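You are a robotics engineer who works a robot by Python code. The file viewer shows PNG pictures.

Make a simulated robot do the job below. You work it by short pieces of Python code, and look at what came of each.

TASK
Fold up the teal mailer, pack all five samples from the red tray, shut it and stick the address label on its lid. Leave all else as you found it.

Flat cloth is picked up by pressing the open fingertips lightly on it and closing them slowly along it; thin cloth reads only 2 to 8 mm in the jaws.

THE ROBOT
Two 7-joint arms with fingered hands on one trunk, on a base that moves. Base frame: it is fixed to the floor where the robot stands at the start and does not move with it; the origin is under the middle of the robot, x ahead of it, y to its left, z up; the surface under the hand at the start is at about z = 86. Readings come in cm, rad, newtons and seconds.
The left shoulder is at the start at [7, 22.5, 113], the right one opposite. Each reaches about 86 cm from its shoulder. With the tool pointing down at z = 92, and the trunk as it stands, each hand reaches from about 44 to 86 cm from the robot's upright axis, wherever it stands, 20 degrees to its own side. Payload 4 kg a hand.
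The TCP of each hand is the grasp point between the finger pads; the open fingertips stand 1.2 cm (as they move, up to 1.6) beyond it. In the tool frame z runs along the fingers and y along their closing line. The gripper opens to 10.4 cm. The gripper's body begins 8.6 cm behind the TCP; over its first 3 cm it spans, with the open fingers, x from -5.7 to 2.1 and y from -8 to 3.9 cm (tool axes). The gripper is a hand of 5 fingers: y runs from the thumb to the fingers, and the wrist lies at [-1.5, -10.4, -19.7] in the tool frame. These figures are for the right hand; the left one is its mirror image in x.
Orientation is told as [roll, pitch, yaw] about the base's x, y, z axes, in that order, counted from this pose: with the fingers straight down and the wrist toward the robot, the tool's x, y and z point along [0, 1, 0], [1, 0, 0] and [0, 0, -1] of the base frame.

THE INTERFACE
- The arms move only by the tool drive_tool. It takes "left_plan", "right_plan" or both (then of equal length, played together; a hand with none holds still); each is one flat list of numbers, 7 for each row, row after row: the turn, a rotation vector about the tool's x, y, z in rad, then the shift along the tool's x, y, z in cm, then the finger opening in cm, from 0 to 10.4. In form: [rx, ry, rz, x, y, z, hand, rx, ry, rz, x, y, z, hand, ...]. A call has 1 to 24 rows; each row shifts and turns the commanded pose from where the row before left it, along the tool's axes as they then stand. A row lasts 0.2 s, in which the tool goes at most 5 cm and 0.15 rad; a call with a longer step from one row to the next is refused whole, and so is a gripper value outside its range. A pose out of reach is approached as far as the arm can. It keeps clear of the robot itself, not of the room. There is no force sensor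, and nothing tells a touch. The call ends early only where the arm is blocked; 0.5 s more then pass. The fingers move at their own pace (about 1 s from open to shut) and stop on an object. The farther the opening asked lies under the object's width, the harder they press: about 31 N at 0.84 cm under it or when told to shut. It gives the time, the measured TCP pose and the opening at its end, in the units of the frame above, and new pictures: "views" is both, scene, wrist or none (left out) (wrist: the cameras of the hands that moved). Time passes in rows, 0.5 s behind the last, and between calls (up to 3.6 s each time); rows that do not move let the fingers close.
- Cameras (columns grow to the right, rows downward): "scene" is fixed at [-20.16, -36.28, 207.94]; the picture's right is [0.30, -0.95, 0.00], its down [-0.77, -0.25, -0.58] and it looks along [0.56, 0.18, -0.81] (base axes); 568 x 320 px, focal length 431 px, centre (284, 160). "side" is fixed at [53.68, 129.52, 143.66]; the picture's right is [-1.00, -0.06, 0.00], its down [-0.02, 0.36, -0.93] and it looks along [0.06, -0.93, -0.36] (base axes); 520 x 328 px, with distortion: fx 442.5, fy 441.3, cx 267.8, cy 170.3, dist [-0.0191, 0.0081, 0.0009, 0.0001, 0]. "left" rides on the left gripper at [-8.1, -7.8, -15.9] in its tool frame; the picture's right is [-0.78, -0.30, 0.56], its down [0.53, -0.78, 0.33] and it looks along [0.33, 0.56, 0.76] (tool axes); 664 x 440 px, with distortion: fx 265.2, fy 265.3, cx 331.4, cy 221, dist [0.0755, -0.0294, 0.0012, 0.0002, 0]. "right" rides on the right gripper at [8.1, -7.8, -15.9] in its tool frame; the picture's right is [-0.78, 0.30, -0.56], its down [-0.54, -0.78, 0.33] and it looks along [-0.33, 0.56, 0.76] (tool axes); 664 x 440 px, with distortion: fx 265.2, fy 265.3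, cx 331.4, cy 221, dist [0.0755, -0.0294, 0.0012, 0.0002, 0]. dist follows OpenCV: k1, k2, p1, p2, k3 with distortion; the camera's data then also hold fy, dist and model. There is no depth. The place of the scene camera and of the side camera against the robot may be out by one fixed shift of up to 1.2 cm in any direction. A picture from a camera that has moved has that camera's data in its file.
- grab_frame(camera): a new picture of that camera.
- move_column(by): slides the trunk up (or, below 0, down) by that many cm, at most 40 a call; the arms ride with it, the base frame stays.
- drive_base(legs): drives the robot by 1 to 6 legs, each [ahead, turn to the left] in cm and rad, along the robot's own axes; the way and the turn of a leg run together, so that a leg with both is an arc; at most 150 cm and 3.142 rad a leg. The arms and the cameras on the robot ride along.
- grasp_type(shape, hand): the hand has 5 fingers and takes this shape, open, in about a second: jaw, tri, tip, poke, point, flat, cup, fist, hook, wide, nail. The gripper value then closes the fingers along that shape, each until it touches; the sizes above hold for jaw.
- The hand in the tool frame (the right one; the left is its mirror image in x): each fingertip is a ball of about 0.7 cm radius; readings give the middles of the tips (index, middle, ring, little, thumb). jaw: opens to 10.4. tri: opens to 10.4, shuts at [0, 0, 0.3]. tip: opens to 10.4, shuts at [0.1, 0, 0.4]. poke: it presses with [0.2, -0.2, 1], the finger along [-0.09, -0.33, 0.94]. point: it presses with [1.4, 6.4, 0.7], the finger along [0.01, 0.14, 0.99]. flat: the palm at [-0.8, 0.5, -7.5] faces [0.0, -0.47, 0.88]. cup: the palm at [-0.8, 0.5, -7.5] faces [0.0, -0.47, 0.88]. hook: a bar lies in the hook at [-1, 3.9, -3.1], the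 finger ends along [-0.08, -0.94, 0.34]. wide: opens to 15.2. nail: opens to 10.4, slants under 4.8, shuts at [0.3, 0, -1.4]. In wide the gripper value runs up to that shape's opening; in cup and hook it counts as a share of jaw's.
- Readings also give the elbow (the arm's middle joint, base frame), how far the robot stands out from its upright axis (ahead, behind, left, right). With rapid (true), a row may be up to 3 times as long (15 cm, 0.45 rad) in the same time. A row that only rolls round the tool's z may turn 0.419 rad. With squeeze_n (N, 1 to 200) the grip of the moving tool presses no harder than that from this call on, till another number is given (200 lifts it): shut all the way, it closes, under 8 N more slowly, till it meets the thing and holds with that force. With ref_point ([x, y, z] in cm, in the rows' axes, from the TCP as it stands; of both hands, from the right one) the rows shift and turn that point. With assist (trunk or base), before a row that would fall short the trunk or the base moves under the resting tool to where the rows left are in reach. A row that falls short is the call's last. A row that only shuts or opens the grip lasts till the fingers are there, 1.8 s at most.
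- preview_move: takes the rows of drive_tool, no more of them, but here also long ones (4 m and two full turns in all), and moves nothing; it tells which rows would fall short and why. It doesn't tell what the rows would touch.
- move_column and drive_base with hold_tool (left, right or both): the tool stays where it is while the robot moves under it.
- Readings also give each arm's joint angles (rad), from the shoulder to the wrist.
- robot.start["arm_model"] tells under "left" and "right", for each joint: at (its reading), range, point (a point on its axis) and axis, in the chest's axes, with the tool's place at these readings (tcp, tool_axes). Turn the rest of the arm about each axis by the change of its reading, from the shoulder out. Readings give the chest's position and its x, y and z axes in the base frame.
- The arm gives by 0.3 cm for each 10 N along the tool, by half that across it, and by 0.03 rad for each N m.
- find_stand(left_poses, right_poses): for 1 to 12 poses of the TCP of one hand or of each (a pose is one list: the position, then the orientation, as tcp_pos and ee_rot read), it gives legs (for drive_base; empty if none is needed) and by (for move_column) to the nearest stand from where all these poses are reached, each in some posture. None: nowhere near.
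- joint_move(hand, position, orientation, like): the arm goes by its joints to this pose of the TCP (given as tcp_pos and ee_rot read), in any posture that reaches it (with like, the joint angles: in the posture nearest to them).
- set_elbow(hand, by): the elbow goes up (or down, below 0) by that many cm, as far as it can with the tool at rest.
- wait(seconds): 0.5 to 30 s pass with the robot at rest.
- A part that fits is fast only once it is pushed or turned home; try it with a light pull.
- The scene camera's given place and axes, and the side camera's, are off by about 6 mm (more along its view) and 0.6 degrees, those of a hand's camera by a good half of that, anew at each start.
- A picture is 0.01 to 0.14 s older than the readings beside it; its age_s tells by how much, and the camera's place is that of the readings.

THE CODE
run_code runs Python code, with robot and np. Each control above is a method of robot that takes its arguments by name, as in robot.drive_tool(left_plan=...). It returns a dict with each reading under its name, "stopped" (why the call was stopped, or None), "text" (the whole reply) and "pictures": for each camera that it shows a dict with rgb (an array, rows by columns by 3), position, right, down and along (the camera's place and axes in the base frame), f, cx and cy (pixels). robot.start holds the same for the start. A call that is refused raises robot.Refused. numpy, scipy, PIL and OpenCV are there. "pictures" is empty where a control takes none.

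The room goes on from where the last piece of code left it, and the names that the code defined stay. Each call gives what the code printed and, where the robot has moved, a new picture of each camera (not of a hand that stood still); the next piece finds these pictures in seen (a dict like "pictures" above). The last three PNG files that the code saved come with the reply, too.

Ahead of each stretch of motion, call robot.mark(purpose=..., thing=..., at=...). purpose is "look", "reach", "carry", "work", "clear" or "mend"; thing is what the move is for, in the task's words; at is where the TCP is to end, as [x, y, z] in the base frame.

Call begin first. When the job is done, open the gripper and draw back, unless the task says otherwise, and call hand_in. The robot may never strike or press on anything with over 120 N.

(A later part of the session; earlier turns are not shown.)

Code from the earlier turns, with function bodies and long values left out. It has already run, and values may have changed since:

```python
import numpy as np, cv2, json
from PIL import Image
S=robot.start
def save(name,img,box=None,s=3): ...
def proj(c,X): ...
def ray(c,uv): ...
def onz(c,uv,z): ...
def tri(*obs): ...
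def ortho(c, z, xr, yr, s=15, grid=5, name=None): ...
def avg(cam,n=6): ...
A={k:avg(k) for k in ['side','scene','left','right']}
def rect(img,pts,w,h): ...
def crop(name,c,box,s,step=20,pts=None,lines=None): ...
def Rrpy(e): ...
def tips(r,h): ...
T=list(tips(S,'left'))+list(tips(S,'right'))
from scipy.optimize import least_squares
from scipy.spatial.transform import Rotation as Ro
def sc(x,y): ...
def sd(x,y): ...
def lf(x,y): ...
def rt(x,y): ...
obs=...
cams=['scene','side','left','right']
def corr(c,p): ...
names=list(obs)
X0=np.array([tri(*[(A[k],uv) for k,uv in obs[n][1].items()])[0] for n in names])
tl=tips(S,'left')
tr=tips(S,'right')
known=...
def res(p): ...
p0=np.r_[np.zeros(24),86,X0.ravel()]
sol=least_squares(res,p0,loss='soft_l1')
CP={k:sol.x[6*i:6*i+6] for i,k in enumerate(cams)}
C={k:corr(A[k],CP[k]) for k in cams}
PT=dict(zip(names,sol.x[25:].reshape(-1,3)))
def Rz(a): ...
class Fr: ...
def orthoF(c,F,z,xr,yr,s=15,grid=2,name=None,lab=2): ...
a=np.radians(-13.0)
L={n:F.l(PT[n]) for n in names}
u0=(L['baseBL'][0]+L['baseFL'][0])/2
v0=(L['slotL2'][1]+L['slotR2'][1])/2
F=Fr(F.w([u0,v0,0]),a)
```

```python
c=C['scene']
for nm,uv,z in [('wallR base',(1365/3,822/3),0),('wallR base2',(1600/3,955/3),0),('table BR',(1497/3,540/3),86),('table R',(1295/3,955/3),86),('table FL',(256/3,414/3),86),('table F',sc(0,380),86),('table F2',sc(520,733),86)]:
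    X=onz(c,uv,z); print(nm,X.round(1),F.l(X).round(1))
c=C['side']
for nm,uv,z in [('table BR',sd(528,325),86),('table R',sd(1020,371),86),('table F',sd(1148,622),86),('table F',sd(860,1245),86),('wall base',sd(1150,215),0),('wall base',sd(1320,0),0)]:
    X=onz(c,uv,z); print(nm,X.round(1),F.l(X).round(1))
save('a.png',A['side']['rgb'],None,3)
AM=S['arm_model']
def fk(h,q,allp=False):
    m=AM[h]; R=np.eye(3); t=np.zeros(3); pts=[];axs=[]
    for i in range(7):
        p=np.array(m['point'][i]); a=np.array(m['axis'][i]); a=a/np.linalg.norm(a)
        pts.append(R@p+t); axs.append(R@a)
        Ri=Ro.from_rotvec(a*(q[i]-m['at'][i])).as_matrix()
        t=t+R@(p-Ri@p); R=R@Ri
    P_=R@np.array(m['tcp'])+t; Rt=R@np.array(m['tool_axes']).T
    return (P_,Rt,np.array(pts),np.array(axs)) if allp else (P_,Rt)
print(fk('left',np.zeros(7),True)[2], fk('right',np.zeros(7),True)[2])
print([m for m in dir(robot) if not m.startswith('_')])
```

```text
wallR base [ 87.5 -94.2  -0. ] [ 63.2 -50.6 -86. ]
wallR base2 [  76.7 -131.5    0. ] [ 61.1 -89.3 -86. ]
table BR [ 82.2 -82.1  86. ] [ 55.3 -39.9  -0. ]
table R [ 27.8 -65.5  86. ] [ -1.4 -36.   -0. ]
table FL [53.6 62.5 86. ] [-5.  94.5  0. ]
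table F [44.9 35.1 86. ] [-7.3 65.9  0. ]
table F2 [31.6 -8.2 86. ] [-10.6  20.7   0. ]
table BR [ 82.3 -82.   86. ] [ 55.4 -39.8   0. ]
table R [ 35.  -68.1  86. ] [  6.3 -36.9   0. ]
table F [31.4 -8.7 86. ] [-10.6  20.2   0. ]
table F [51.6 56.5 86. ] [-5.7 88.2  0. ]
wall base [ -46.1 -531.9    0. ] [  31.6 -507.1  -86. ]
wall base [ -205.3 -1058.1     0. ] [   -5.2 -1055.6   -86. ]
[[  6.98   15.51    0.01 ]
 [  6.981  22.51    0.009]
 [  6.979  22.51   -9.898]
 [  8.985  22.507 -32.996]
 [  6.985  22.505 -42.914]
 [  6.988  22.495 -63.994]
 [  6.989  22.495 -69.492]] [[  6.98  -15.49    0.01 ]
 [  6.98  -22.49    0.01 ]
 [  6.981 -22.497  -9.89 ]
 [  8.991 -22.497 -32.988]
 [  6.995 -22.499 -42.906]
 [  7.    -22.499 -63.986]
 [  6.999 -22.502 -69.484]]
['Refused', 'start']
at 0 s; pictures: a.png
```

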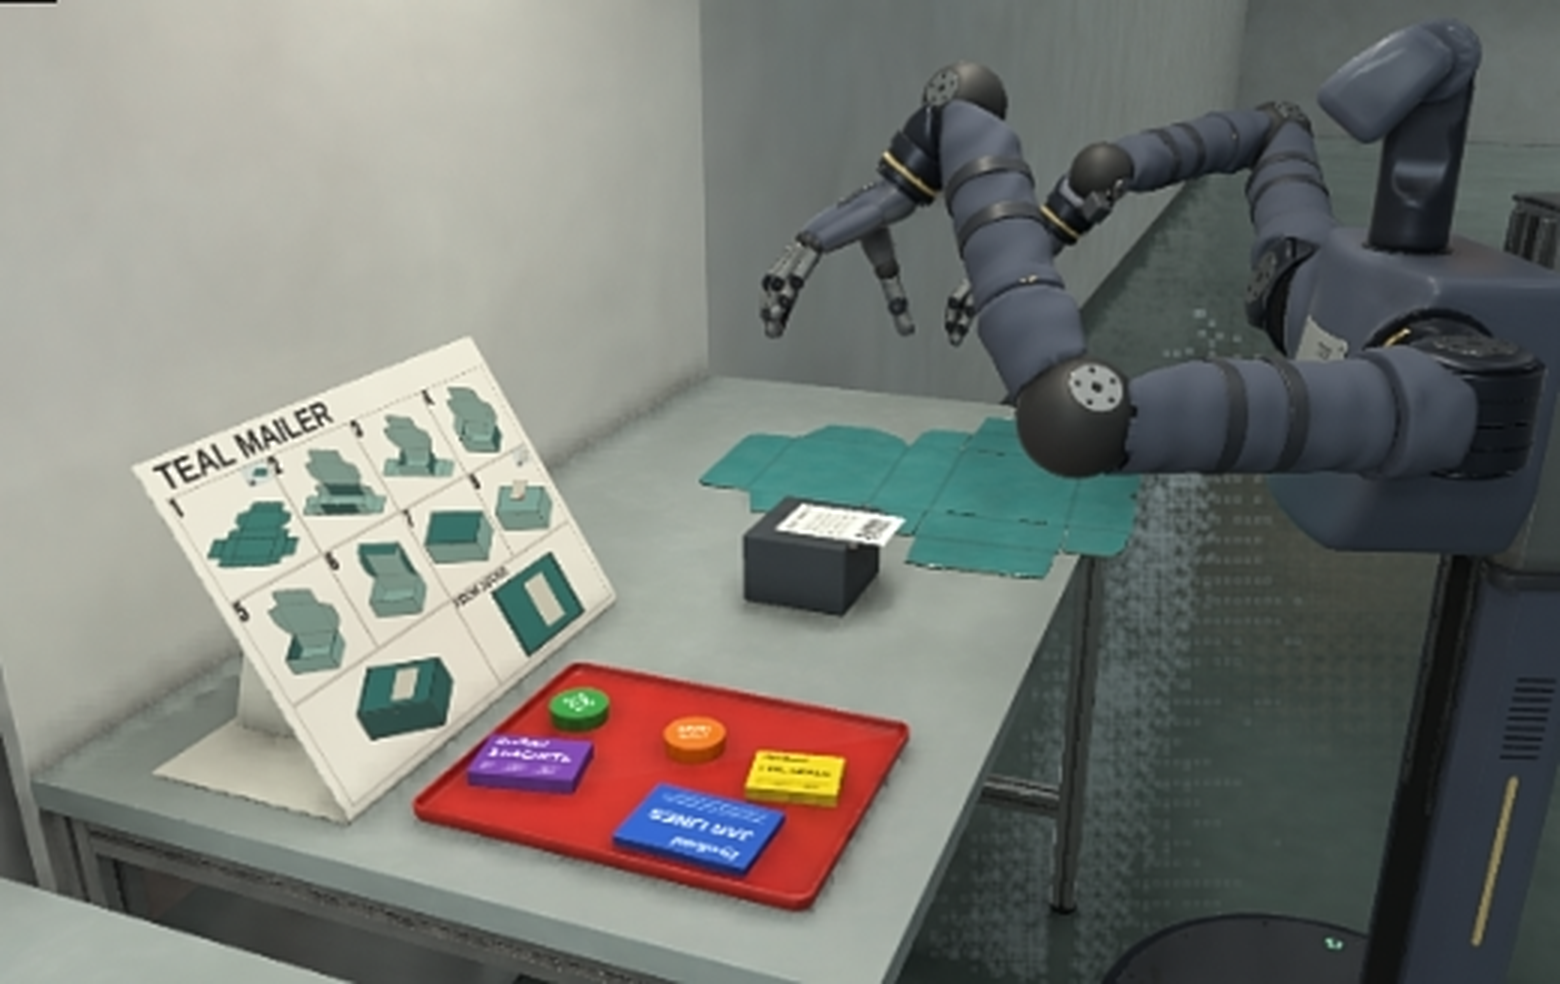

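```python
R0=np.array([[0,1,0],[1,0,0],[0,0,-1.]]).T
def ori(yaw=0,pitch=0,roll=0,F=None):
    # degrees; yaw about z, then pitch about the yawed y (negative = tips forward), then roll about the yawed x
    R=Ro.from_euler('ZYX',[yaw,pitch,roll],degrees=True).as_matrix()@R0
    return (F.R@R) if F is not None else R
def rpy(R): return Ro.from_matrix(R@R0.T).as_euler('xyz')
# fast FK
def rot(a,t):
    K=np.array([[0,-a[2],a[1]],[a[2],0,-a[0]],[-a[1],a[0],0]]); return np.eye(3)+np.sin(t)*K+(1-np.cos(t))*K@K
MM={h:dict(p=np.array(AM[h]['point']),a=np.array([np.array(a)/np.linalg.norm(a) for a in AM[h]['axis']]),q=np.array(AM[h]['at']),lim=np.array(AM[h]['range']),tcp=np.array(AM[h]['tcp']),Rt=np.array(AM[h]['tool_axes']).T) for h in AM}
def fk(h,q):
    m=MM[h]; R=np.eye(3); t=np.zeros(3); pts=[];axs=[]
    for i in range(7):
        p=m['p'][i]; pts.append(R@p+t); axs.append(R@m['a'][i])
        Ri=rot(m['a'][i],q[i]-m['q'][i]); t=t+R@(p-Ri@p); R=R@Ri
    return R@m['tcp']+t,R@m['Rt'],np.array(pts),np.array(axs)
def ik(h,p,R,q0,it=120,center=0.05):
    q=np.array(q0,float); lim=MM[h]['lim']; mid=lim.mean(1); half=(lim[:,1]-lim[:,0])/2
    for k in range(it):
        P_,Rt,pts,axs=fk(h,q)
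        e=np.r_[(p-P_)/20,Ro.from_matrix(R@Rt.T).as_rotvec()]
        J=np.r_[np.cross(axs,P_-pts).T/20,axs.T]
        Jp=J.T@np.linalg.inv(J@J.T+1e-3*np.eye(6))
        g=-((q-mid)/half)**5/half
        dq=Jp@e+(np.eye(7)-np.linalg.pinv(J)@J)@g*center*(k<it-10)*10
        n=np.abs(dq).max()
        if n>0.3: dq*=0.3/n
        q=np.clip(q+dq,lim[:,0],lim[:,1])
        if n<2e-4: break
    P_,Rt,pts,axs=fk(h,q)
    err=np.linalg.norm(p-P_)+20*np.linalg.norm(Ro.from_matrix(R@Rt.T).as_rotvec())
    return q,err,np.min(np.minimum(q-lim[:,0],lim[:,1]-q)),pts[3]
def at(tip_tool,tip_pos,R): return np.array(tip_pos,float)-R@np.array(tip_tool,float)
FT=[-0.5,10.6,-1.9]
tests=[('left','hold0',[6,5,1.3],ori(0)),('left','hold',[-2,5,1.3],ori(0)),
('right','scoopB',at(FT,[19,-8,1],ori(90)),ori(90)),('right','topB',at(FT,[3,-8,10],ori(105)),ori(105)),
('right','front0',at(FT,[-14,-5,-1.5],ori(0)),ori(0)),('right','front1',at(FT,[-6,-5,5],ori(0)),ori(0)),
('right','side0',at([0,5.9,.4],[-6,-22,-1.2],ori(20,-55)),ori(20,-55)),('right','roll0',[0,-11,8],ori(90,-25)),('right','roll1',[0,-12.3,3],ori(90)),
('right','earB',at(FT,[10,-17,3],ori(100,10)),ori(100,10))]
for ub,vb,hz in [(-48,0,125),(-55,0,125),(-55,8,125),(-55,0,115),(-55,0,135),(-60,0,125)]:
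    print('stand',ub,vb,hz)
    for h,n,p,R in tests:
        pc=np.array(p)-[ub,vb,hz-86]
        q,e,m,el=ik(h,pc,R,MM[h]['q'])
        print('  ',n,'err %.1f margin %.2f'%(e,m),q.round(2),(el+[ub,vb,hz-86]).round(0))
```

```text
stand -48 0 125
   hold0 err 0.0 margin 0.62 [ 0.97  0.46 -1.39  1.76  0.4  -1.38  1.31] [-16.  35.  22.]
   hold err 0.0 margin 0.47 [ 0.92  0.52 -1.47  2.02  0.32 -1.53  1.47] [-17.  37.  21.]
   scoopB err 36.7 margin 0.00 [-1.15  2.57  0.77  0.94  2.86 -0.91 -1.76] [-14. -39.  49.]
   topB err 8.2 margin 0.00 [-1.15  2.57  0.63  1.39  2.86 -0.91 -1.83] [-14. -39.  49.]
   front0 err 61.8 margin 0.00 [-1.15  2.57  0.57  2.51  0.31 -2.01  3.  ] [-15. -40.  49.]
   front1 err 36.9 margin 0.00 [-1.15  2.57  0.8   2.51  0.54 -1.68  2.67] [-14. -39.  49.]
   side0 err 0.0 margin 0.44 [ 0.13  1.05 -1.4   1.73 -1.78 -1.12  2.56] [-38. -50.  21.]
   roll0 err 0.0 margin 0.81 [ 0.56  0.7  -0.63  1.65  1.83 -1.2  -1.16] [-26. -43.  18.]
   roll1 err 11.5 margin 0.00 [-1.15  2.56  0.65  1.72  2.75 -0.42 -1.48] [-15. -40.  49.]
   earB err 18.0 margin 0.00 [-1.15  2.57  0.53  1.09  2.86 -0.97 -1.9 ] [-15. -40.  49.]
stand -55 0 125
   hold0 err 0.0 margin 0.75 [ 1.    0.37 -1.31  1.49  0.46 -1.26  1.15] [-21.  33.  22.]
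   hold err 0.0 margin 0.61 [ 0.96  0.47 -1.4   1.8   0.4  -1.4   1.33] [-23.  36.  22.]
   scoopB err 47.5 margin 0.00 [-1.15  2.57  0.85  0.68  2.86 -1.06 -1.78] [-21. -39.  49.]
   topB err 19.5 margin 0.00 [-1.15  2.57  0.72  1.07  2.86 -1.09 -1.85] [-21. -39.  49.]
   front0 err 51.8 margin 0.00 [-1.15  2.57  0.65  2.51  0.36 -1.89  2.84] [-21. -39.  49.]
   front1 err 27.0 margin 0.00 [-1.15  2.57  0.81  2.38  0.57 -1.41  2.45] [-21. -39.  49.]
   side0 err 0.0 margin 0.39 [ 0.28  0.99 -1.39  1.63 -1.72 -1.    2.62] [-42. -49.  20.]
   roll0 err 28.7 margin 0.00 [-1.15  2.37  0.99  1.5   2.86 -0.73 -1.84] [-25. -44.  48.]
   roll1 err 17.9 margin 0.00 [-1.15  2.57  0.68  1.44  2.86 -0.59 -1.6 ] [-21. -39.  49.]
   earB err 30.6 margin 0.00 [-1.15  2.57  0.63  0.77  2.86 -1.15 -1.92] [-21. -39.  49.]
stand -55 8 125
   hold0 err 0.0 margin 0.56 [ 1.07  0.16 -1.4   1.33  0.46 -1.28  1.24] [-19.  34.  23.]
   hold err 0.0 margin 0.57 [ 1.04  0.25 -1.49  1.64  0.41 -1.44  1.43] [-20.  37.  23.]
   scoopB err 48.0 margin 0.00 [-1.15  2.57  0.84  0.55  2.86 -1.2  -1.89] [-21. -31.  49.]
   topB err 18.6 margin 0.00 [-1.15  2.57  0.66  0.96  2.86 -1.22 -1.98] [-21. -31.  49.]
   front0 err 38.1 margin 0.00 [-1.15  2.57  0.46  2.51  0.15 -1.68  2.68] [-22. -32.  49.]
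   front1 err 15.1 margin 0.00 [-1.15  2.57  0.61  2.41  0.41 -1.27  2.4 ] [-21. -31.  49.]
   side0 err 0.0 margin 0.15 [ 0.37  1.1  -1.51  1.52 -1.79 -1.08  2.85] [-42. -43.  23.]
   roll0 err 0.0 margin 0.61 [ 0.74  0.68 -0.63  1.24  1.95 -1.4  -1.4 ] [-29. -34.  21.]
   roll1 err 15.7 margin 0.00 [-1.15  2.52  0.62  1.39  2.86 -0.71 -1.74] [-22. -33.  49.]
   earB err 32.7 margin 0.00 [-1.15  2.57  0.61  0.62  2.86 -1.28 -2.05] [-21. -31.  49.]
stand -55 0 115
   hold0 err 0.0 margin 0.68 [ 1.33  0.43 -1.49  1.62  0.74 -1.33  1.26] [-18.  34.  22.]
   hold err 0.0 margin 0.58 [ 1.4   0.51 -1.63  1.93  0.73 -1.43  1.51] [-19.  37.  24.]
   scoopB err 39.1 margin 0.00 [-1.15  2.57  0.88  0.58  2.86 -1.23 -1.7 ] [-21. -39.  39.]
   topB err 9.5 margin 0.00 [-1.15  2.57  0.84  1.06  2.81 -1.25 -1.7 ] [-21. -39.  39.]
   front0 err 34.1 margin 0.00 [-1.15  2.57  0.89  2.51  0.66 -1.67  2.62] [-21. -39.  39.]
   front1 err 14.2 margin 0.00 [-1.15  2.57  1.05  2.43  0.88 -1.42  2.22] [-21. -39.  40.]
   side0 err 0.0 margin 0.52 [ 0.16  1.18 -1.14  1.99 -1.57 -0.85  2.43] [-45. -52.  15.]
   roll0 err 15.9 margin 0.00 [-1.15  2.36  1.03  1.5   2.86 -0.84 -1.64] [-25. -45.  38.]
   roll1 err 4.9 margin 0.00 [-1.15  2.57  0.79  1.49  2.72 -0.74 -1.36] [-21. -39.  39.]
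   earB err 21.2 margin 0.00 [-1.15  2.57  0.73  0.71  2.79 -1.32 -1.82] [-21. -39.  39.]
stand -55 0 135
   hold0 err 0.0 margin 0.67 [ 0.79  0.27 -1.22  1.25  0.27 -1.06  1.09] [-25.  29.  27.]
   hold err 0.0 margin 0.77 [ 0.63  0.37 -1.19  1.58  0.13 -1.23  1.17] [-29.  33.  24.]
   scoopB err 57.8 margin 0.00 [-1.15  2.57  0.83  0.76  2.86 -0.9  -1.87] [-21. -39.  59.]
   topB err 32.0 margin 0.00 [-1.15  2.57  0.69  1.08  2.86 -0.95 -1.96] [-21. -39.  59.]
   front0 err 65.9 margin 0.00 [-1.15  2.57  0.52  2.51  0.09 -2.01  2.93] [-22. -40.  59.]
   front1 err 42.6 margin 0.00 [-1.15  2.57  0.64  2.34  0.32 -1.49  2.65] [-21. -39.  59.]
   side0 err 0.0 margin 0.16 [ 0.34  0.73 -1.57  1.14 -1.79 -1.17  2.84] [-39. -43.  24.]
   roll0 err 30.2 margin 0.00 [-1.15  2.57  0.4   1.32  0.78  0.93  0.59] [-22. -40.  59.]
   roll1 err 31.3 margin 0.00 [-1.15  2.57  0.53  1.38  0.18  0.5   1.11] [-22. -40.  59.]
   earB err 42.1 margin 0.00 [-1.15  2.57  0.61  0.82  2.86 -0.99 -2.  ] [-21. -39.  59.]
stand -60 0 125
   hold0 err 0.0 margin 0.68 [ 1.04  0.28 -1.28  1.25  0.51 -1.16  1.04] [-25.  30.  23.]
   hold err 0.0 margin 0.70 [ 0.99  0.41 -1.34  1.61  0.44 -1.31  1.22] [-27.  34.  22.]
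   scoopB err 55.8 margin 0.00 [-1.15  2.57  0.91  0.49  2.86 -1.16 -1.81] [-26. -39.  50.]
   topB err 28.4 margin 0.00 [-1.15  2.57  0.78  0.84  2.86 -1.22 -1.87] [-26. -39.  49.]
   front0 err 39.7 margin 0.00 [-1.15  2.57  0.69  2.45  0.37 -1.59  2.67] [-26. -39.  49.]
   front1 err 24.8 margin 0.00 [-1.15  2.57  0.81  2.24  0.61 -1.26  2.32] [-26. -39.  49.]
   side0 err 0.0 margin 0.33 [ 0.4   0.93 -1.41  1.53 -1.7  -0.93  2.67] [-44. -48.  19.]
   roll0 err 32.6 margin 0.00 [-1.15  2.46  1.03  1.31  2.86 -0.83 -1.82] [-28. -42.  49.]
   roll1 err 24.4 margin 0.00 [-1.15  2.57  0.73  1.25  2.86 -0.72 -1.61] [-26. -39.  49.]
   earB err 40.4 margin 0.00 [-1.15  2.57  0.72  0.55  2.86 -1.27 -1.95] [-26. -39.  49.]
at 0 s; pictures: none, as the robot has not moved
```

```python
QN=np.array([0.8,0.6,-1.0,1.6,0.8,-1.1,0.3])
for ub,vb,hz in [(-48,0,125),(-54,0,125),(-54,6,125),(-54,0,117)]:
    print('stand',ub,vb,hz)
    for h,n,p,R in tests:
        pc=np.array(p)-[ub,vb,hz-86]
        q,e,m,el=ik(h,pc,R,QN,center=0.02)
        print('  ',n,'err %.1f margin %.2f'%(e,m),q.round(2),(el+[ub,vb,hz-86]).round(0))
r=robot.preview_move(right_plan=[0,0,0.5,5,0,0,10.4, 0,0,0,5,0,0,10.4]); print(r)
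```

```text
stand -48 0 125
   hold0 err 0.0 margin 0.57 [ 0.81  0.42 -1.19  1.76  0.31 -1.44  1.17] [-18.  34.  18.]
   hold err 0.0 margin 0.42 [ 0.68  0.47 -1.21  2.02  0.2  -1.59  1.25] [-21.  36.  16.]
   scoopB err 0.6 margin 0.02 [ 1.23  0.12 -0.87  0.06  1.56 -1.38 -1.82] [-10. -25.  29.]
   topB err 0.0 margin 0.62 [ 1.11  0.74 -1.17  1.38  1.85 -1.39 -1.32] [-18. -43.  28.]
   front0 err 0.0 margin 0.17 [-0.38  0.31 -0.99  2.34 -0.69 -1.48  0.91] [-52. -31.   9.]
   front1 err 0.0 margin 0.11 [-0.14  0.15 -0.85  2.4  -0.49 -1.72  0.67] [-44. -26.   6.]
   side0 err 0.0 margin 0.56 [-0.6   0.27  0.06  1.73 -0.43  0.58  0.63] [-57. -31.  12.]
   roll0 err 0.0 margin 0.86 [ 0.6   0.74 -0.7   1.65  1.88 -1.15 -1.18] [-26. -44.  19.]
   roll1 err 0.0 margin 0.83 [ 0.87  0.76 -1.1   1.69  1.56 -1.12 -0.87] [-21. -44.  24.]
   earB err 0.0 margin 0.59 [ 1.14  0.66 -1.21  0.99  1.71 -1.42 -1.52] [-16. -41.  28.]
stand -54 0 125
   hold0 err 0.0 margin 0.69 [ 0.89  0.35 -1.16  1.53  0.37 -1.32  1.07] [-22.  32.  20.]
   hold err 0.0 margin 0.53 [ 0.78  0.44 -1.2   1.83  0.29 -1.48  1.19] [-25.  35.  18.]
   scoopB err 6.8 margin 0.37 [ 1.16  0.25 -1.02  0.4   1.66 -1.3  -1.63] [-17. -29.  27.]
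   topB err 0.0 margin 0.53 [ 1.19  0.56 -1.18  1.02  1.85 -1.47 -1.47] [-20. -38.  29.]
   front0 err 0.0 margin 0.24 [-0.18  0.3  -0.94  2.28 -0.5  -1.54  0.89] [-52. -31.   7.]
   front1 err 0.0 margin 0.20 [ 0.44  0.42 -1.14  2.28 -0.02 -1.81  1.17] [-33. -34.  11.]
   side0 err 0.0 margin 0.73 [-0.43  0.33 -0.03  1.65 -0.35  0.49  0.61] [-58. -33.  10.]
   roll0 err 0.0 margin 0.76 [ 0.74  0.61 -0.71  1.38  1.88 -1.25 -1.26] [-27. -40.  19.]
   roll1 err 0.0 margin 0.82 [ 0.95  0.63 -1.1   1.42  1.61 -1.19 -1.01] [-24. -41.  24.]
   earB err 0.0 margin 0.25 [ 1.27  0.31 -1.07  0.28  1.56 -1.52 -1.85] [-16. -31.  30.]
stand -54 6 125
   hold0 err 0.0 margin 0.60 [ 0.95  0.2  -1.25  1.42  0.36 -1.34  1.15] [-20.  33.  20.]
   hold err 0.0 margin 0.49 [ 0.84  0.28 -1.27  1.72  0.27 -1.52  1.26] [-23.  36.  18.]
   scoopB err 7.4 margin 0.00 [ 1.26  0.18 -0.95  0.03  1.62 -1.42 -1.88] [-15. -21.  30.]
   topB err 0.0 margin 0.48 [ 1.2   0.63 -1.19  0.95  1.89 -1.53 -1.59] [-21. -35.  30.]
   front0 err 0.0 margin 0.14 [-0.11  0.58 -0.95  2.37 -0.34 -1.51  1.05] [-49. -33.  10.]
   front1 err 0.0 margin 0.14 [ 0.48  0.67 -1.15  2.37  0.1  -1.7   1.26] [-34. -35.  15.]
   side0 err 0.0 margin 0.73 [-0.42  0.46  0.    1.57 -0.23  0.57  0.62] [-57. -31.  11.]
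   roll0 err 0.0 margin 0.67 [ 0.72  0.69 -0.66  1.32  1.95 -1.34 -1.36] [-29. -37.  20.]
   roll1 err 0.0 margin 0.78 [ 0.93  0.73 -1.05  1.4   1.69 -1.23 -1.13] [-26. -37.  24.]
   earB err 1.6 margin 0.30 [ 1.24  0.41 -1.    0.33  1.5  -1.57 -1.91] [-17. -28.  30.]
stand -54 0 117
   hold0 err 0.0 margin 0.59 [ 1.13  0.41 -1.29  1.64  0.58 -1.42  1.16] [-19.  34.  18.]
   hold err 0.0 margin 0.47 [ 1.15  0.5  -1.41  1.95  0.58 -1.54  1.38] [-20.  37.  19.]
   scoopB err 4.8 margin 0.38 [ 1.28  0.27 -1.02  0.42  1.66 -1.36 -1.56] [-16. -30.  23.]
   topB err 0.0 margin 0.47 [ 1.35  0.6  -1.24  1.09  1.95 -1.54 -1.37] [-19. -40.  25.]
   front0 err 0.0 margin 0.05 [-0.27  0.05 -0.83  2.46 -0.61 -1.7   0.53] [-55. -23.  -1.]
   front1 err 0.0 margin 0.12 [ 1.47  0.44 -1.82  2.39  0.7  -1.71  1.98] [-17. -35.  27.]
   side0 err 0.0 margin 0.57 [-0.51  0.41  0.02  1.94 -0.5   0.29  0.85] [-60. -36.   4.]
   roll0 err 0.0 margin 0.73 [ 0.86  0.67 -0.72  1.49  1.92 -1.28 -1.09] [-26. -42.  15.]
   roll1 err 0.0 margin 0.75 [ 1.11  0.68 -1.12  1.52  1.7  -1.26 -0.89] [-23. -42.  20.]
   earB err 0.0 margin 0.42 [ 1.37  0.45 -1.22  0.57  1.73 -1.59 -1.65] [-17. -35.  25.]
{'stopped': None, 'text': 'every row is in reach\nright fingertips at the last pose, as now bent (base frame): [[47.0, -24.9, 104.6], [46.2, -26.5, 104.5], [45.4, -28.0, 104.9], [44.5, -29.2, 106.8], [36.4, -19.9, 104.7]]', 'every row is in reach': '', 'right fingertips at the last pose, as now bent (base frame)': [[47.0, -24.9, 104.6], [46.2, -26.5, 104.5], [45.4, -28.0, 104.9], [44.5, -29.2, 106.8], [36.4, -19.9, 104.7]], 'pictures': {}}
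at 0 s; pictures: scene, side
```

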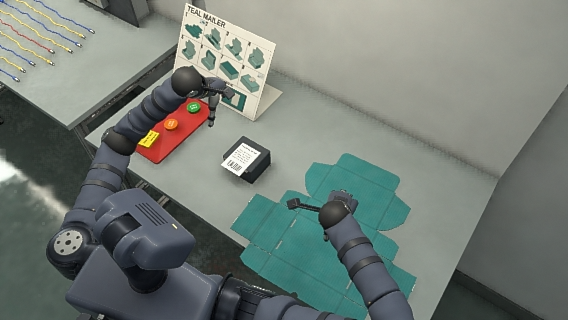

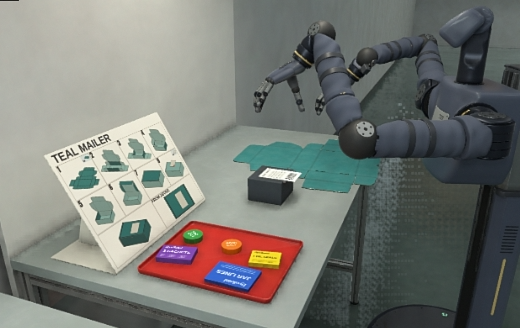

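```python
from scipy.spatial.transform import Slerp
cmd={}; last={}
def sync(r,hs=('left','right')):
    for h in hs: cmd[h]=(np.array(r[h+'_tcp_pos'],float),Rrpy(r[h+'_ee_rot']),cmd[h][2] if h in cmd else 10.4)
sync(S); last['r']=S
def ang(Ra,Rb): return np.linalg.norm(Ro.from_matrix(Ra.T@Rb).as_rotvec())
def lerp(a,b,t):
    rv=Ro.from_matrix(a[1].T@b[1]).as_rotvec()
    return (a[0]+(b[0]-a[0])*t, a[1]@Ro.from_rotvec(rv*t).as_matrix(), a[2]+(b[2]-a[2])*t)
def path(start,wps,step=3.5,astep=0.13,n=None,ease=True):
    # resamples the way start->wps evenly, with a soft start and end
    W=[start]+list(wps)
    d=[max(np.linalg.norm(b[0]-a[0])/step,ang(a[1],b[1])/astep,abs(b[2]-a[2])/2.5,1e-6) for a,b in zip(W[:-1],W[1:])]
    s=np.r_[0,np.cumsum(d)]
    if n is None: n=max(1,int(np.ceil(s[-1]+(1.0 if ease and s[-1]>1.5 else 0))))
    w=np.ones(n)
    if ease and n>2: w[0]=w[-1]=0.5
    ts=np.cumsum(w)/w.sum()*s[-1]; out=[]
    for t in ts:
        i=min(np.searchsorted(s,t-1e-9)-1,len(d)-1); i=max(i,0)
        out.append(lerp(W[i],W[i+1],min(1,(t-s[i])/d[i])))
    return out
def torows(start,poses):
    rows=[];p,R,g=start
    for q,Q,g in poses:
        rows+=list(Ro.from_matrix(R.T@Q).as_rotvec())+list(R.T@(q-p))+[float(np.clip(g,0,15.2))]; p,R=q,Q
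    return [float(x) for x in rows]
def pad(Lp,Rp):
    if Lp and Rp:
        n=max(len(Lp),len(Rp)); Lp=Lp+[Lp[-1]]*(n-len(Lp)); Rp=Rp+[Rp[-1]]*(n-len(Rp))
    return Lp,Rp
def report(r,hs=('left','right'),Fm=None):
    Fm=Fm or B
    for h in hs:
        p=np.array(r[h+'_tcp_pos']); R=Rrpy(r[h+'_ee_rot'])
        print(h,'tcp(B)',Fm.l(p).round(2),'err',(Fm.R.T@(p-cmd[h][0])).round(2),'rot err',(Fm.R.T@Ro.from_matrix(R@cmd[h][1].T).as_rotvec()).round(3),'w',r[h+'_gripper_width'],'q',np.round(r[h+'_joint angles'],2))
        print('   tips(B)',Fm.l(tips(r,h)).round(2).tolist())
def prev(L=None,R=None):
    L,R=pad(L,R); n=len(L or R); k=int(np.ceil(n/24)); idx=list(range(n-1,-1,-k))[::-1]
    kw={}
    if L: kw['left_plan']=torows(cmd['left'],[L[i] for i in idx])
    if R: kw['right_plan']=torows(cmd['right'],[R[i] for i in idx])
    t=robot.preview_move(**kw)['text']; print('PREVIEW(%d rows):'%n,t); return 'every row is in reach' in t
def run(L=None,R=None,quiet=False,**kw):
    L,R=pad(L,R); n=len(L or R); k=int(np.ceil(n/24)); m=int(np.ceil(n/k)); hs=[h for h,x in (('left',L),('right',R)) if x]
    for i in range(0,n,m):
        a=dict(kw)
        if L: a['left_plan']=torows(cmd['left'],L[i:i+m])
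        if R: a['right_plan']=torows(cmd['right'],R[i:i+m])
        r=robot.drive_tool(**a); last['r']=r
        if L: cmd['left']=L[i:i+m][-1]
        if R: cmd['right']=R[i:i+m][-1]
        if r['stopped'] or 'short' in r['text']:
            print('!!!',r['text']); report(r,hs); raise RuntimeError('stopped')
    if not quiet: print('t',r['time_s']); report(r,hs)
    return r
def mark(p,t,x): robot.mark(purpose=p,thing=t,at=[round(float(v),1) for v in x])
def cam(k,n=1):
    c=avg(k,n) if n>1 else robot.grab_frame(camera=k)['pictures'][k]
    return corr(c,CP[k])
# ---- model of the blank
ANG0=dict(fw=0,bw=0,eFL=0,eFR=0,eBL=0,eBR=0,sL=0,sR=0,bL=0,bR=0,iL=0,iR=0,lid=0,dL=0,dR=0,tuck=0)
ZH=0.14
def hinge(p,ax,deg):
    Rr=rot(np.array(ax,float),np.radians(deg)); p=np.array([p[0],p[1],ZH]); T=np.eye(4); T[:3,:3]=Rr; T[:3,3]=p-Rr@p; return T
def boxT(a):
    a={**ANG0,**a}; T={'base':np.eye(4)}
    T['fw']=hinge((-8.17,0),(0,1,0),a['fw']); T['bw']=hinge((8.15,0),(0,-1,0),a['bw'])
    T['lid']=T['bw']@hinge((15.7,0),(0,-1,0),a['lid']); T['tuck']=T['lid']@hinge((31.7,0),(0,-1,0),a['tuck'])
    for n,s in (('L',1),('R',-1)):
        T['eF'+n]=T['fw']@hinge((0,12.3*s),(s,0,0),a['eF'+n]); T['eB'+n]=T['bw']@hinge((0,12.3*s),(s,0,0),a['eB'+n])
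        T['s'+n]=hinge((0,12.63*s),(s,0,0),a['s'+n]); T['b'+n]=T['s'+n]@hinge((0,20.2*s),(s,0,0),a['b'+n]); T['i'+n]=T['b'+n]@hinge((0,20.85*s),(s,0,0),a['i'+n])
        T['d'+n]=T['lid']@hinge((0,11.48*s),(s,0,0),a['d'+n])
    return T
POLY={'base':[(-8.17,-12.63),(8.15,-12.63),(8.15,12.63),(-8.17,12.63)],'fw':[(-8.17,-12.3),(-15.75,-12.3),(-15.75,12.3),(-8.17,12.3)],'bw':[(8.15,-12.3),(15.7,-12.3),(15.7,12.3),(8.15,12.3)],
'lid':[(15.7,-11.48),(31.7,-11.48),(31.7,11.48),(15.7,11.48)],'tuck':[(31.7,-11),(37,-11),(38.2,-10.5),(38.7,-9.2),(38.7,9.2),(38.2,10.5),(37,11),(31.7,11)]}
for n,s in (('L',1),('R',-1)):
    e=[(8.5,12.3),(8.5,19.5),(8.9,20),(13.9,20),(15.05,17.6),(15.4,12.3)]
    POLY['eB'+n]=[(u,v*s) for u,v in e]; POLY['eF'+n]=[(-u,v*s) for u,v in e]
    POLY['s'+n]=[(-8.25,12.63*s),(-8.25,20.2*s),(8.25,20.2*s),(8.25,12.63*s)]
    POLY['b'+n]=[(-7.82,20.2*s),(-7.82,20.85*s),(7.82,20.85*s),(7.82,20.2*s)]
    POLY['i'+n]=[(u,v*s) for u,v in [(-7.82,20.85),(-7.55,28.1),(-5.85,28.1),(-5.6,28.45),(-3,28.45),(-2.75,28.1),(2.75,28.1),(3,28.45),(5.6,28.45),(5.85,28.1),(7.55,28.1),(7.82,20.85)]]
    POLY['d'+n]=[(u,v*s) for u,v in [(15.95,11.48),(16.2,12.7),(16.9,13.9),(18.3,15.3),(20.3,16.8),(22.75,18.1),(28.7,18.1),(31.05,11.48)]]
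def bp(T,n,uv,h=0):
    return (T[n]@np.array([uv[0],uv[1],ZH+h,1]))[:3]
def boxlines(Fm,a,pre=None):
    T=boxT(a); out=[]
    for n,pl in POLY.items():
        X=np.array([bp(T,n,p) for p in pl+pl[:1]])
        if pre is not None: X=X@pre[:3,:3].T+pre[:3,3]
        out.append(Fm.w(X))
    return out
B0=F; B=F
e1=onz(C['scene'],sc(520,733),86); e2=onz(C['side'],sd(860,1245),86); e3=onz(C['scene'],(256/3,414/3),86)
ta=np.arctan2(*(e3-e1)[[1,0]])-np.pi/2; print('table yaw',np.degrees(ta),np.degrees(np.arctan2(*(e2-e1)[[1,0]])-np.pi/2))
TB=Fr(e1,ta); print('blank centre in table frame',TB.l(B0.o))
B1=Fr(TB.w([4.3,TB.l(B0.o)[1],0]),ta); print(B1.o)
goal=B1.w([-48,2,0]); d=goal[:2]-np.array([0.19,-0.13]); th=np.arctan2(-d[1],-d[0]); print(goal,th,np.linalg.norm(d))
mark('reach','teal mailer',B0.w([-1.8,5,12]))
r=robot.move_column(by=10)
r=robot.drive_base(legs=[[0,float(th)],[-float(np.linalg.norm(d)),0],[0,float(ta-th)]]); print(r['text']); sync(r); last['r']=r
```

```text
table yaw -17.30530387784413 -17.153540650423043
blank centre in table frame [ 12.087 -19.831   0.   ]
[ 29.801 -28.449  86.   ]
[-15.432 -12.261  86.   ] 0.6602940611487141 19.77889970406504
time_s: 7.8
left_tcp_pos: [42.25, -20.92, 125.38]
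left_ee_rot: [0.0, 0.001, -0.278]
left_gripper_width: 10.39
left_shape: jaw
left_fingertips: [[-0.54, 5.83, 0.26], [1.11, 5.91, 0.44], [2.83, 6.02, -0.07], [4.35, 5.73, -1.84], [0.03, -5.9, 0.17]]
left_joint angles: [1.55, 0.274, -0.799, 1.569, 0.852, -2.012, 0.866]
left_elbow: [30.04, 5.69, 123.68]
right_tcp_pos: [13.21, -54.11, 115.04]
right_ee_rot: [0.001, -0.001, -0.274]
right_gripper_width: 10.34
right_shape: jaw
right_fingertips: [[0.59, 5.77, 0.33], [-1.17, 5.91, 0.39], [-2.76, 5.88, -0.02], [-4.3, 5.66, -1.86], [0.04, -5.97, 0.3]]
right_joint angles: [0.347, 2.021, -0.066, 2.398, 1.599, -0.995, 0.873]
right_elbow: [-26.35, -63.54, 137.1]
trunk travel left (down, up): [-72.5, 21.5]
robot x, y, heading: [-15.64, -12.79, -0.276]
stands out: [65.7, 27.0, 37.7, 60.3]
chest position: [-15.68, -12.5, 122.99]
chest axes: [[0.9618, -0.2737, -0.0002], [0.2737, 0.9618, -0.0002], [0.0003, 0.0001, 1.0]]
at 8 s; pictures: scene, right, left, side
```

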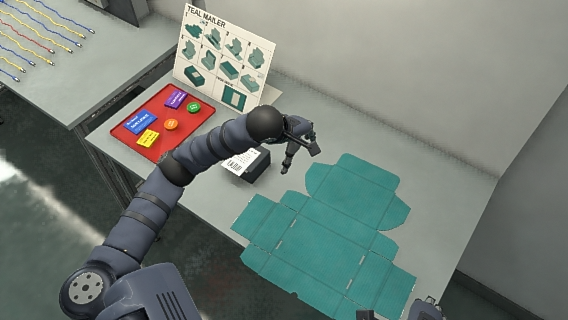

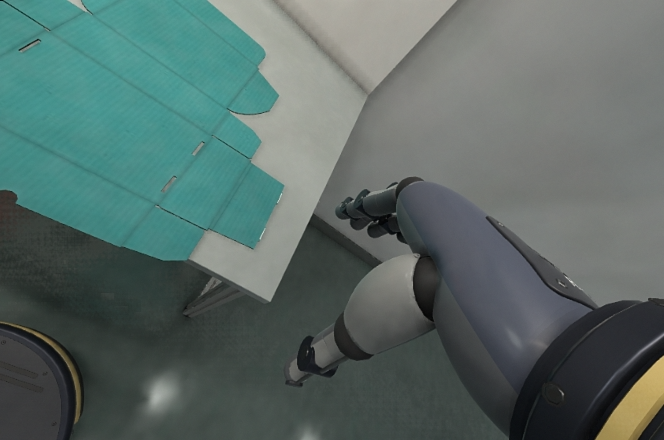

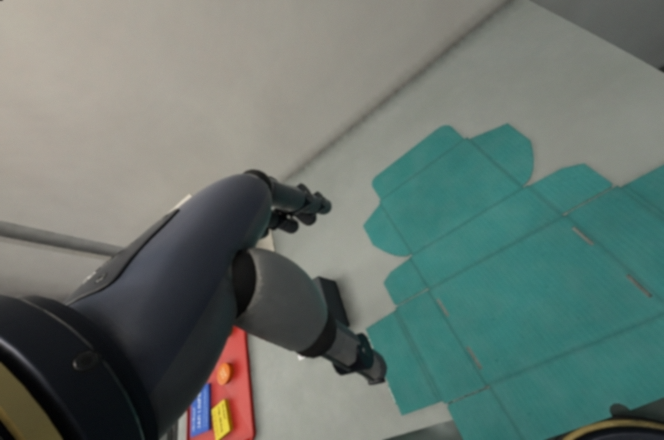

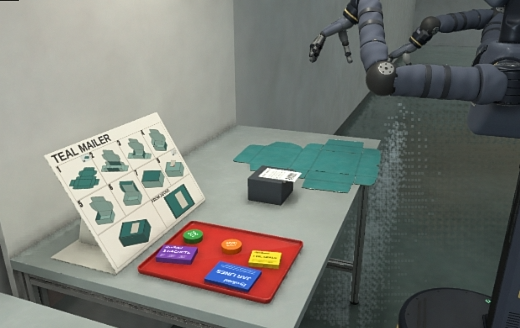

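```python
A2={k:avg(k,4) for k in cams}; C2={k:corr(A2[k],CP[k]) for k in cams}
Ls=[l+[0,0,.12] for l in boxlines(B0,{})]
crop('a.png',C2['right'],(0,0,330,320),4,step=0,lines=Ls)
crop('b.png',C2['left'],(330,100,664,440),4,step=0,lines=Ls)
crop('c.png',C2['scene'],(200,130,440,320),6,step=0,lines=Ls)
```

```text
at 8 s; pictures: a.png, b.png, c.png
```

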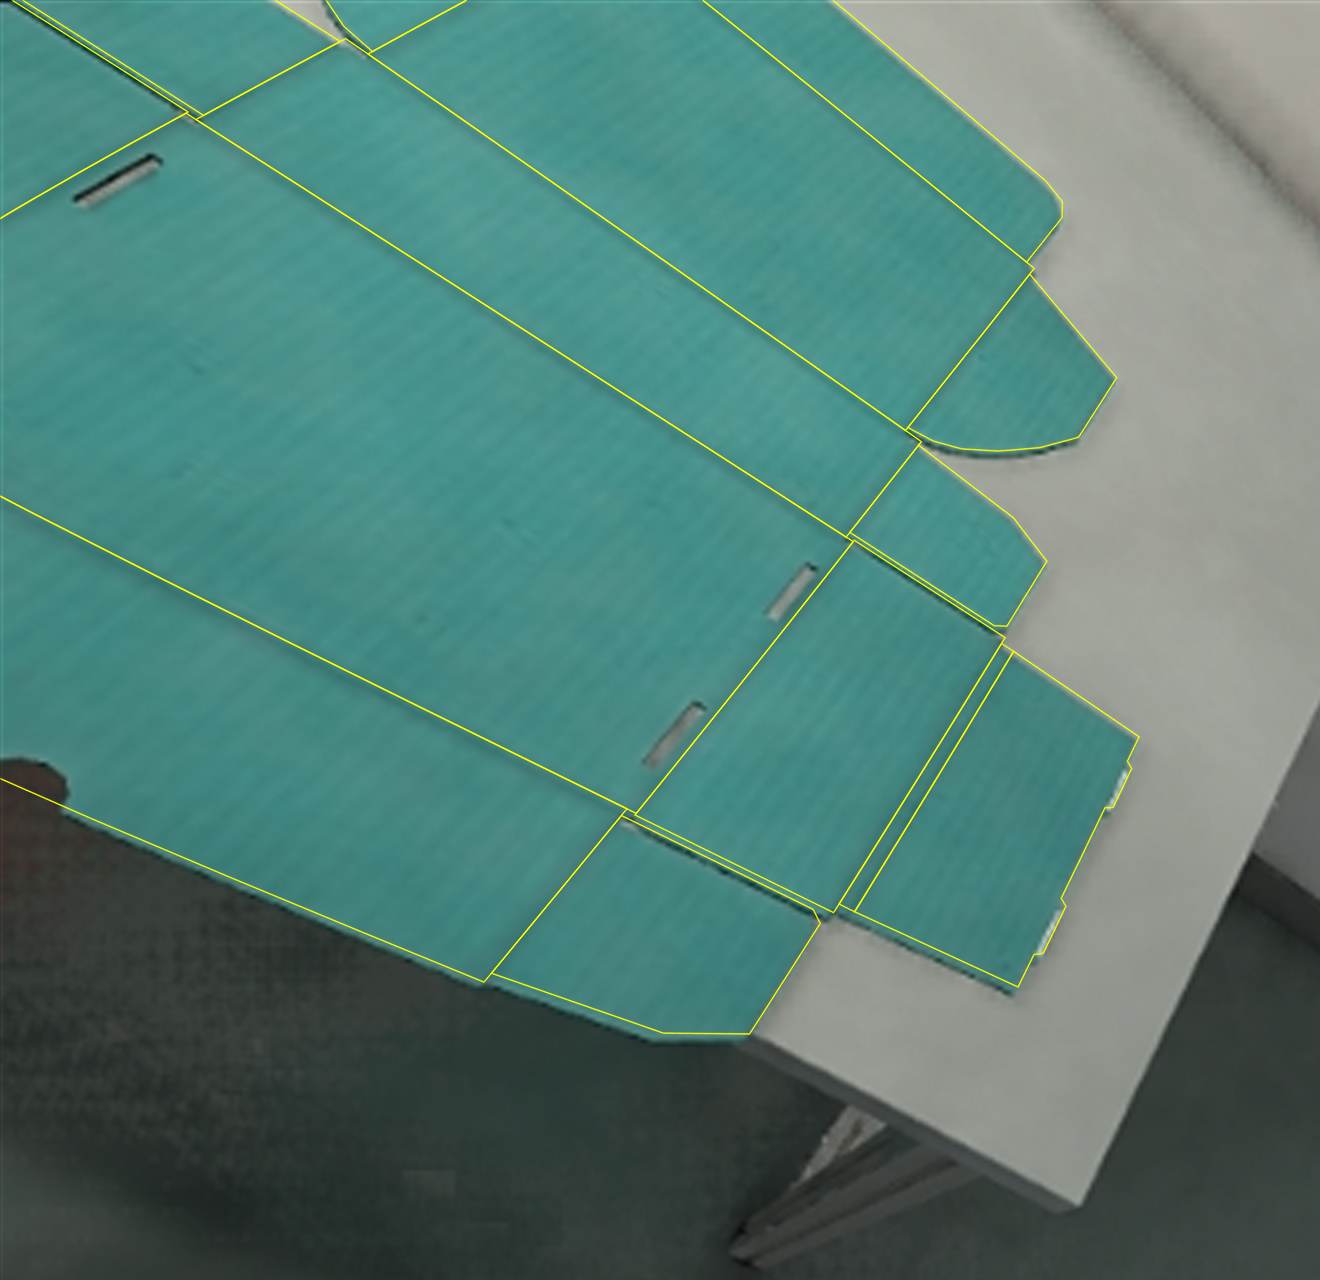

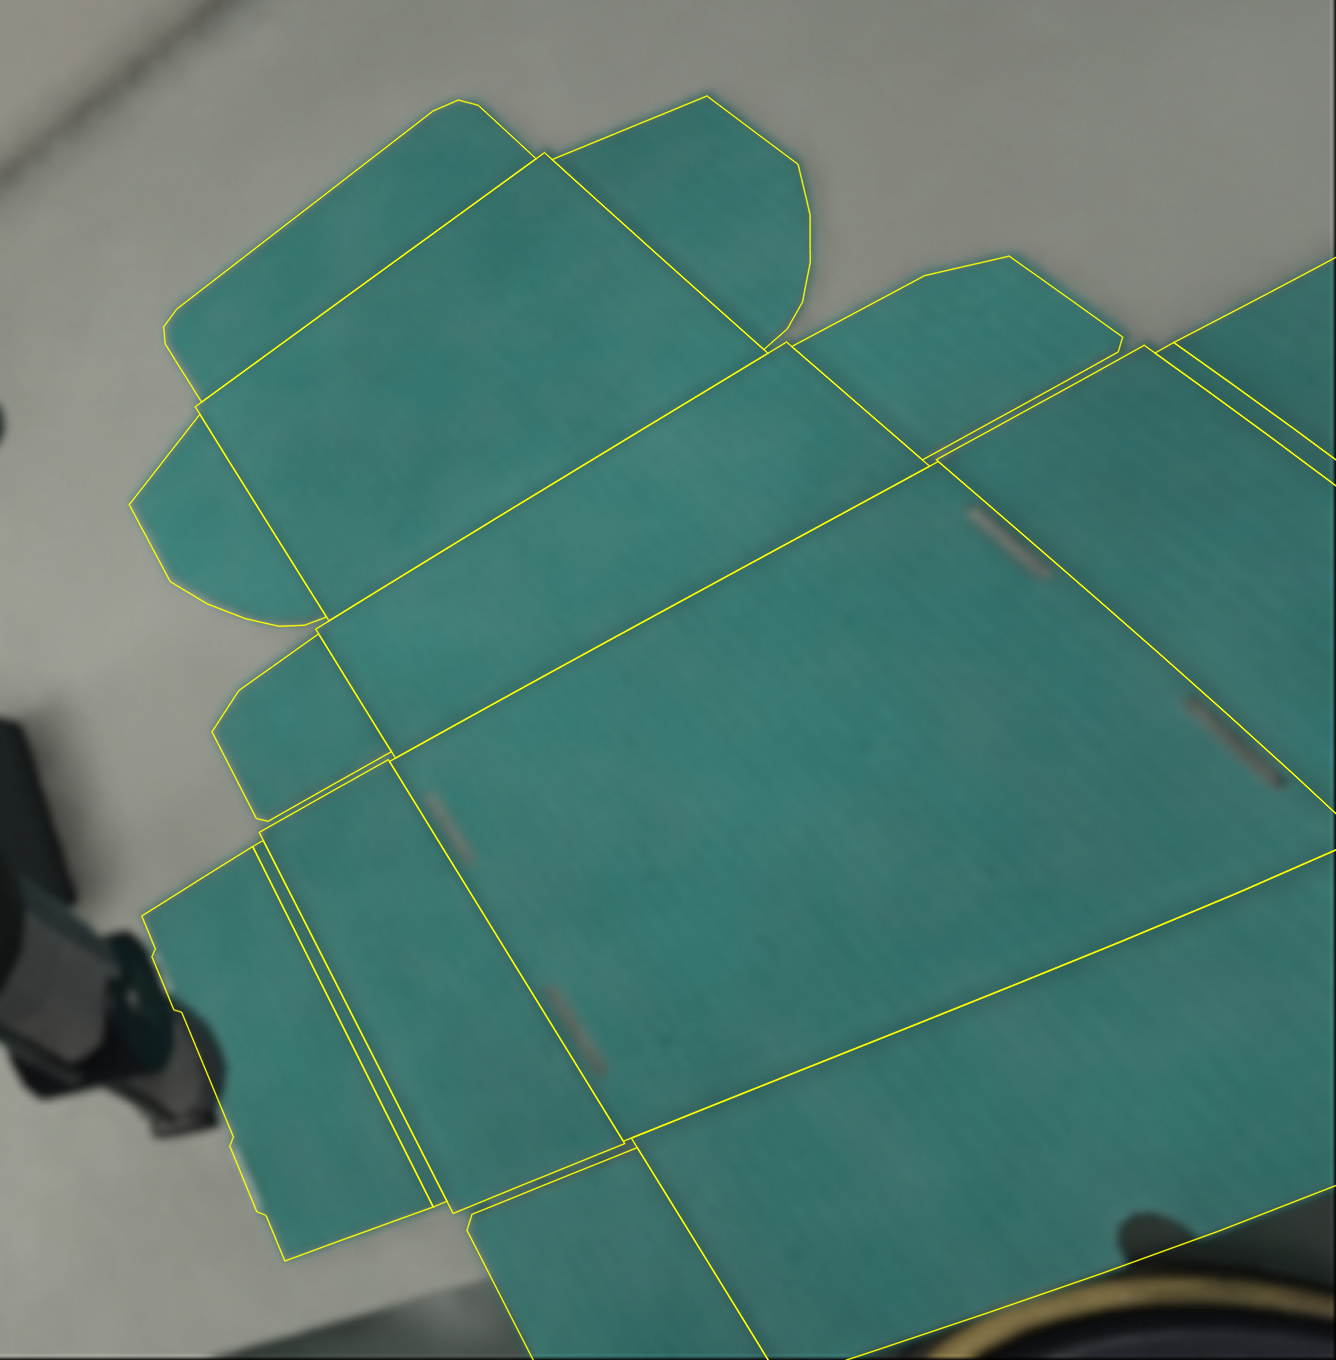

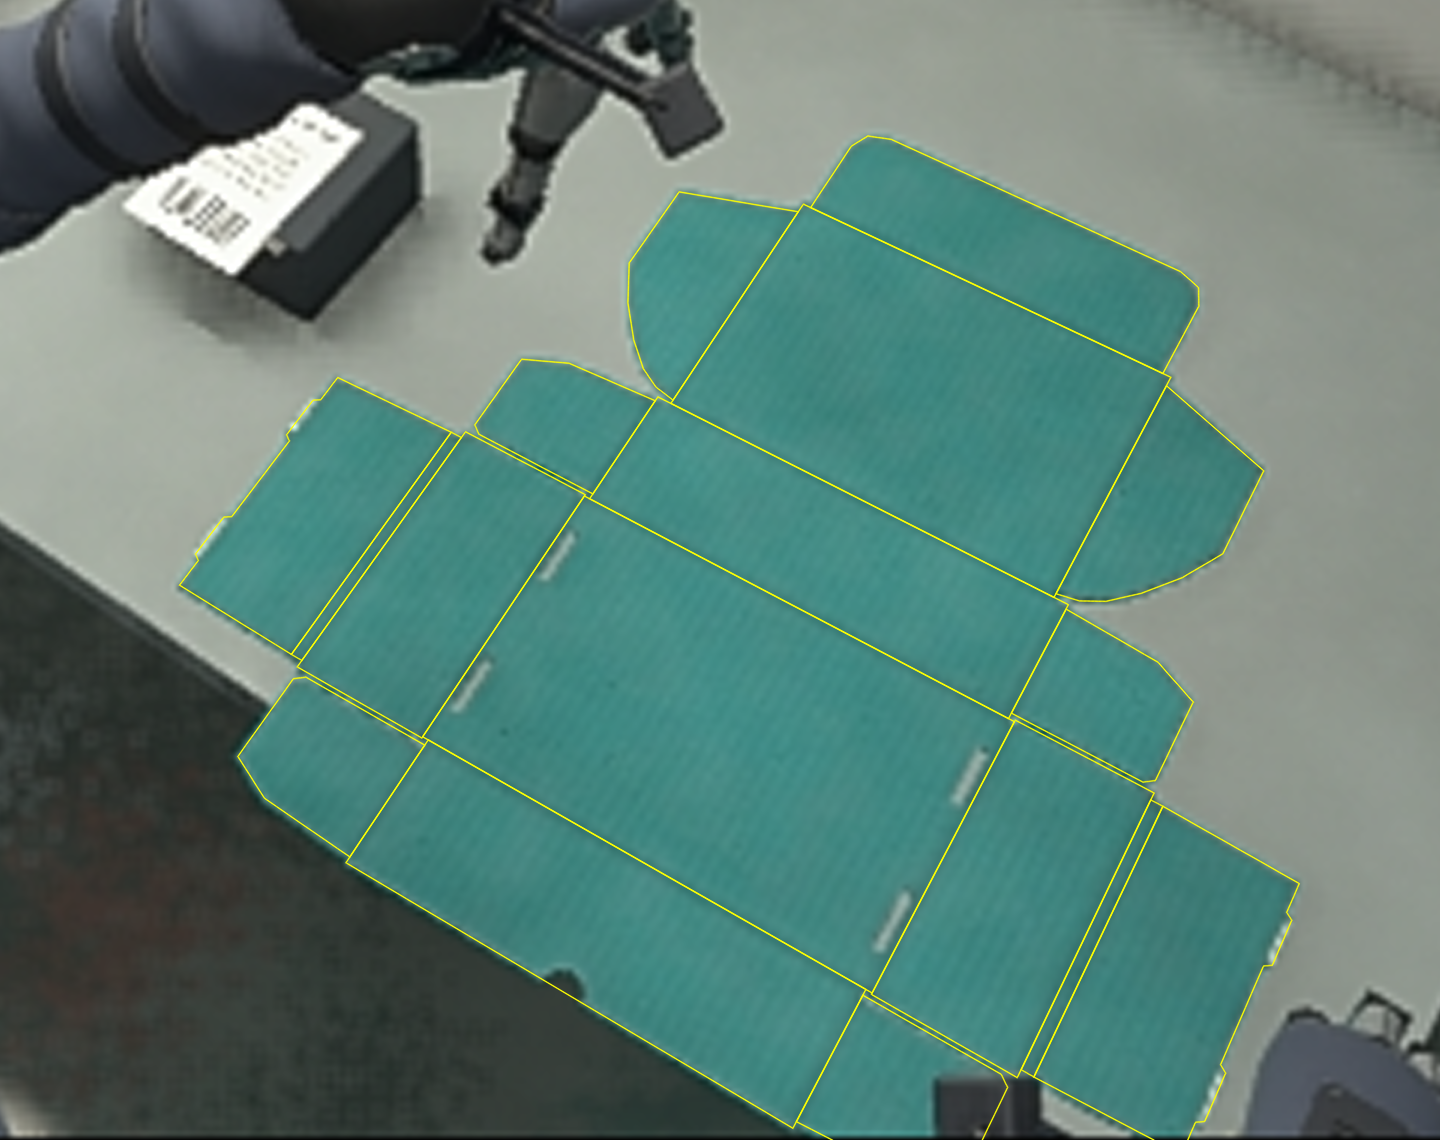

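```python
mark('reach','teal mailer (back wall)',B1.w([17,-34,12]))
r=robot.grasp_type(shape='flat',hand='right'); last['r']=r
print(r['right_fingertips'],r['right_gripper_width'],r['right_tcp_pos'])
c=cam('right'); crop('a.png',c,(0,0,664,440),2,step=0,pts=tips(r,'right'))
```

```text
[[1.18, 9.26, -2.05], [-1.0, 10.44, -1.77], [-3.14, 9.53, -2.05], [-5.42, 7.38, -3.4], [4.77, 5.21, -4.49]] 0.01 [13.22, -54.13, 115.03]
at 9 s; pictures: scene, right, side, a.png
```

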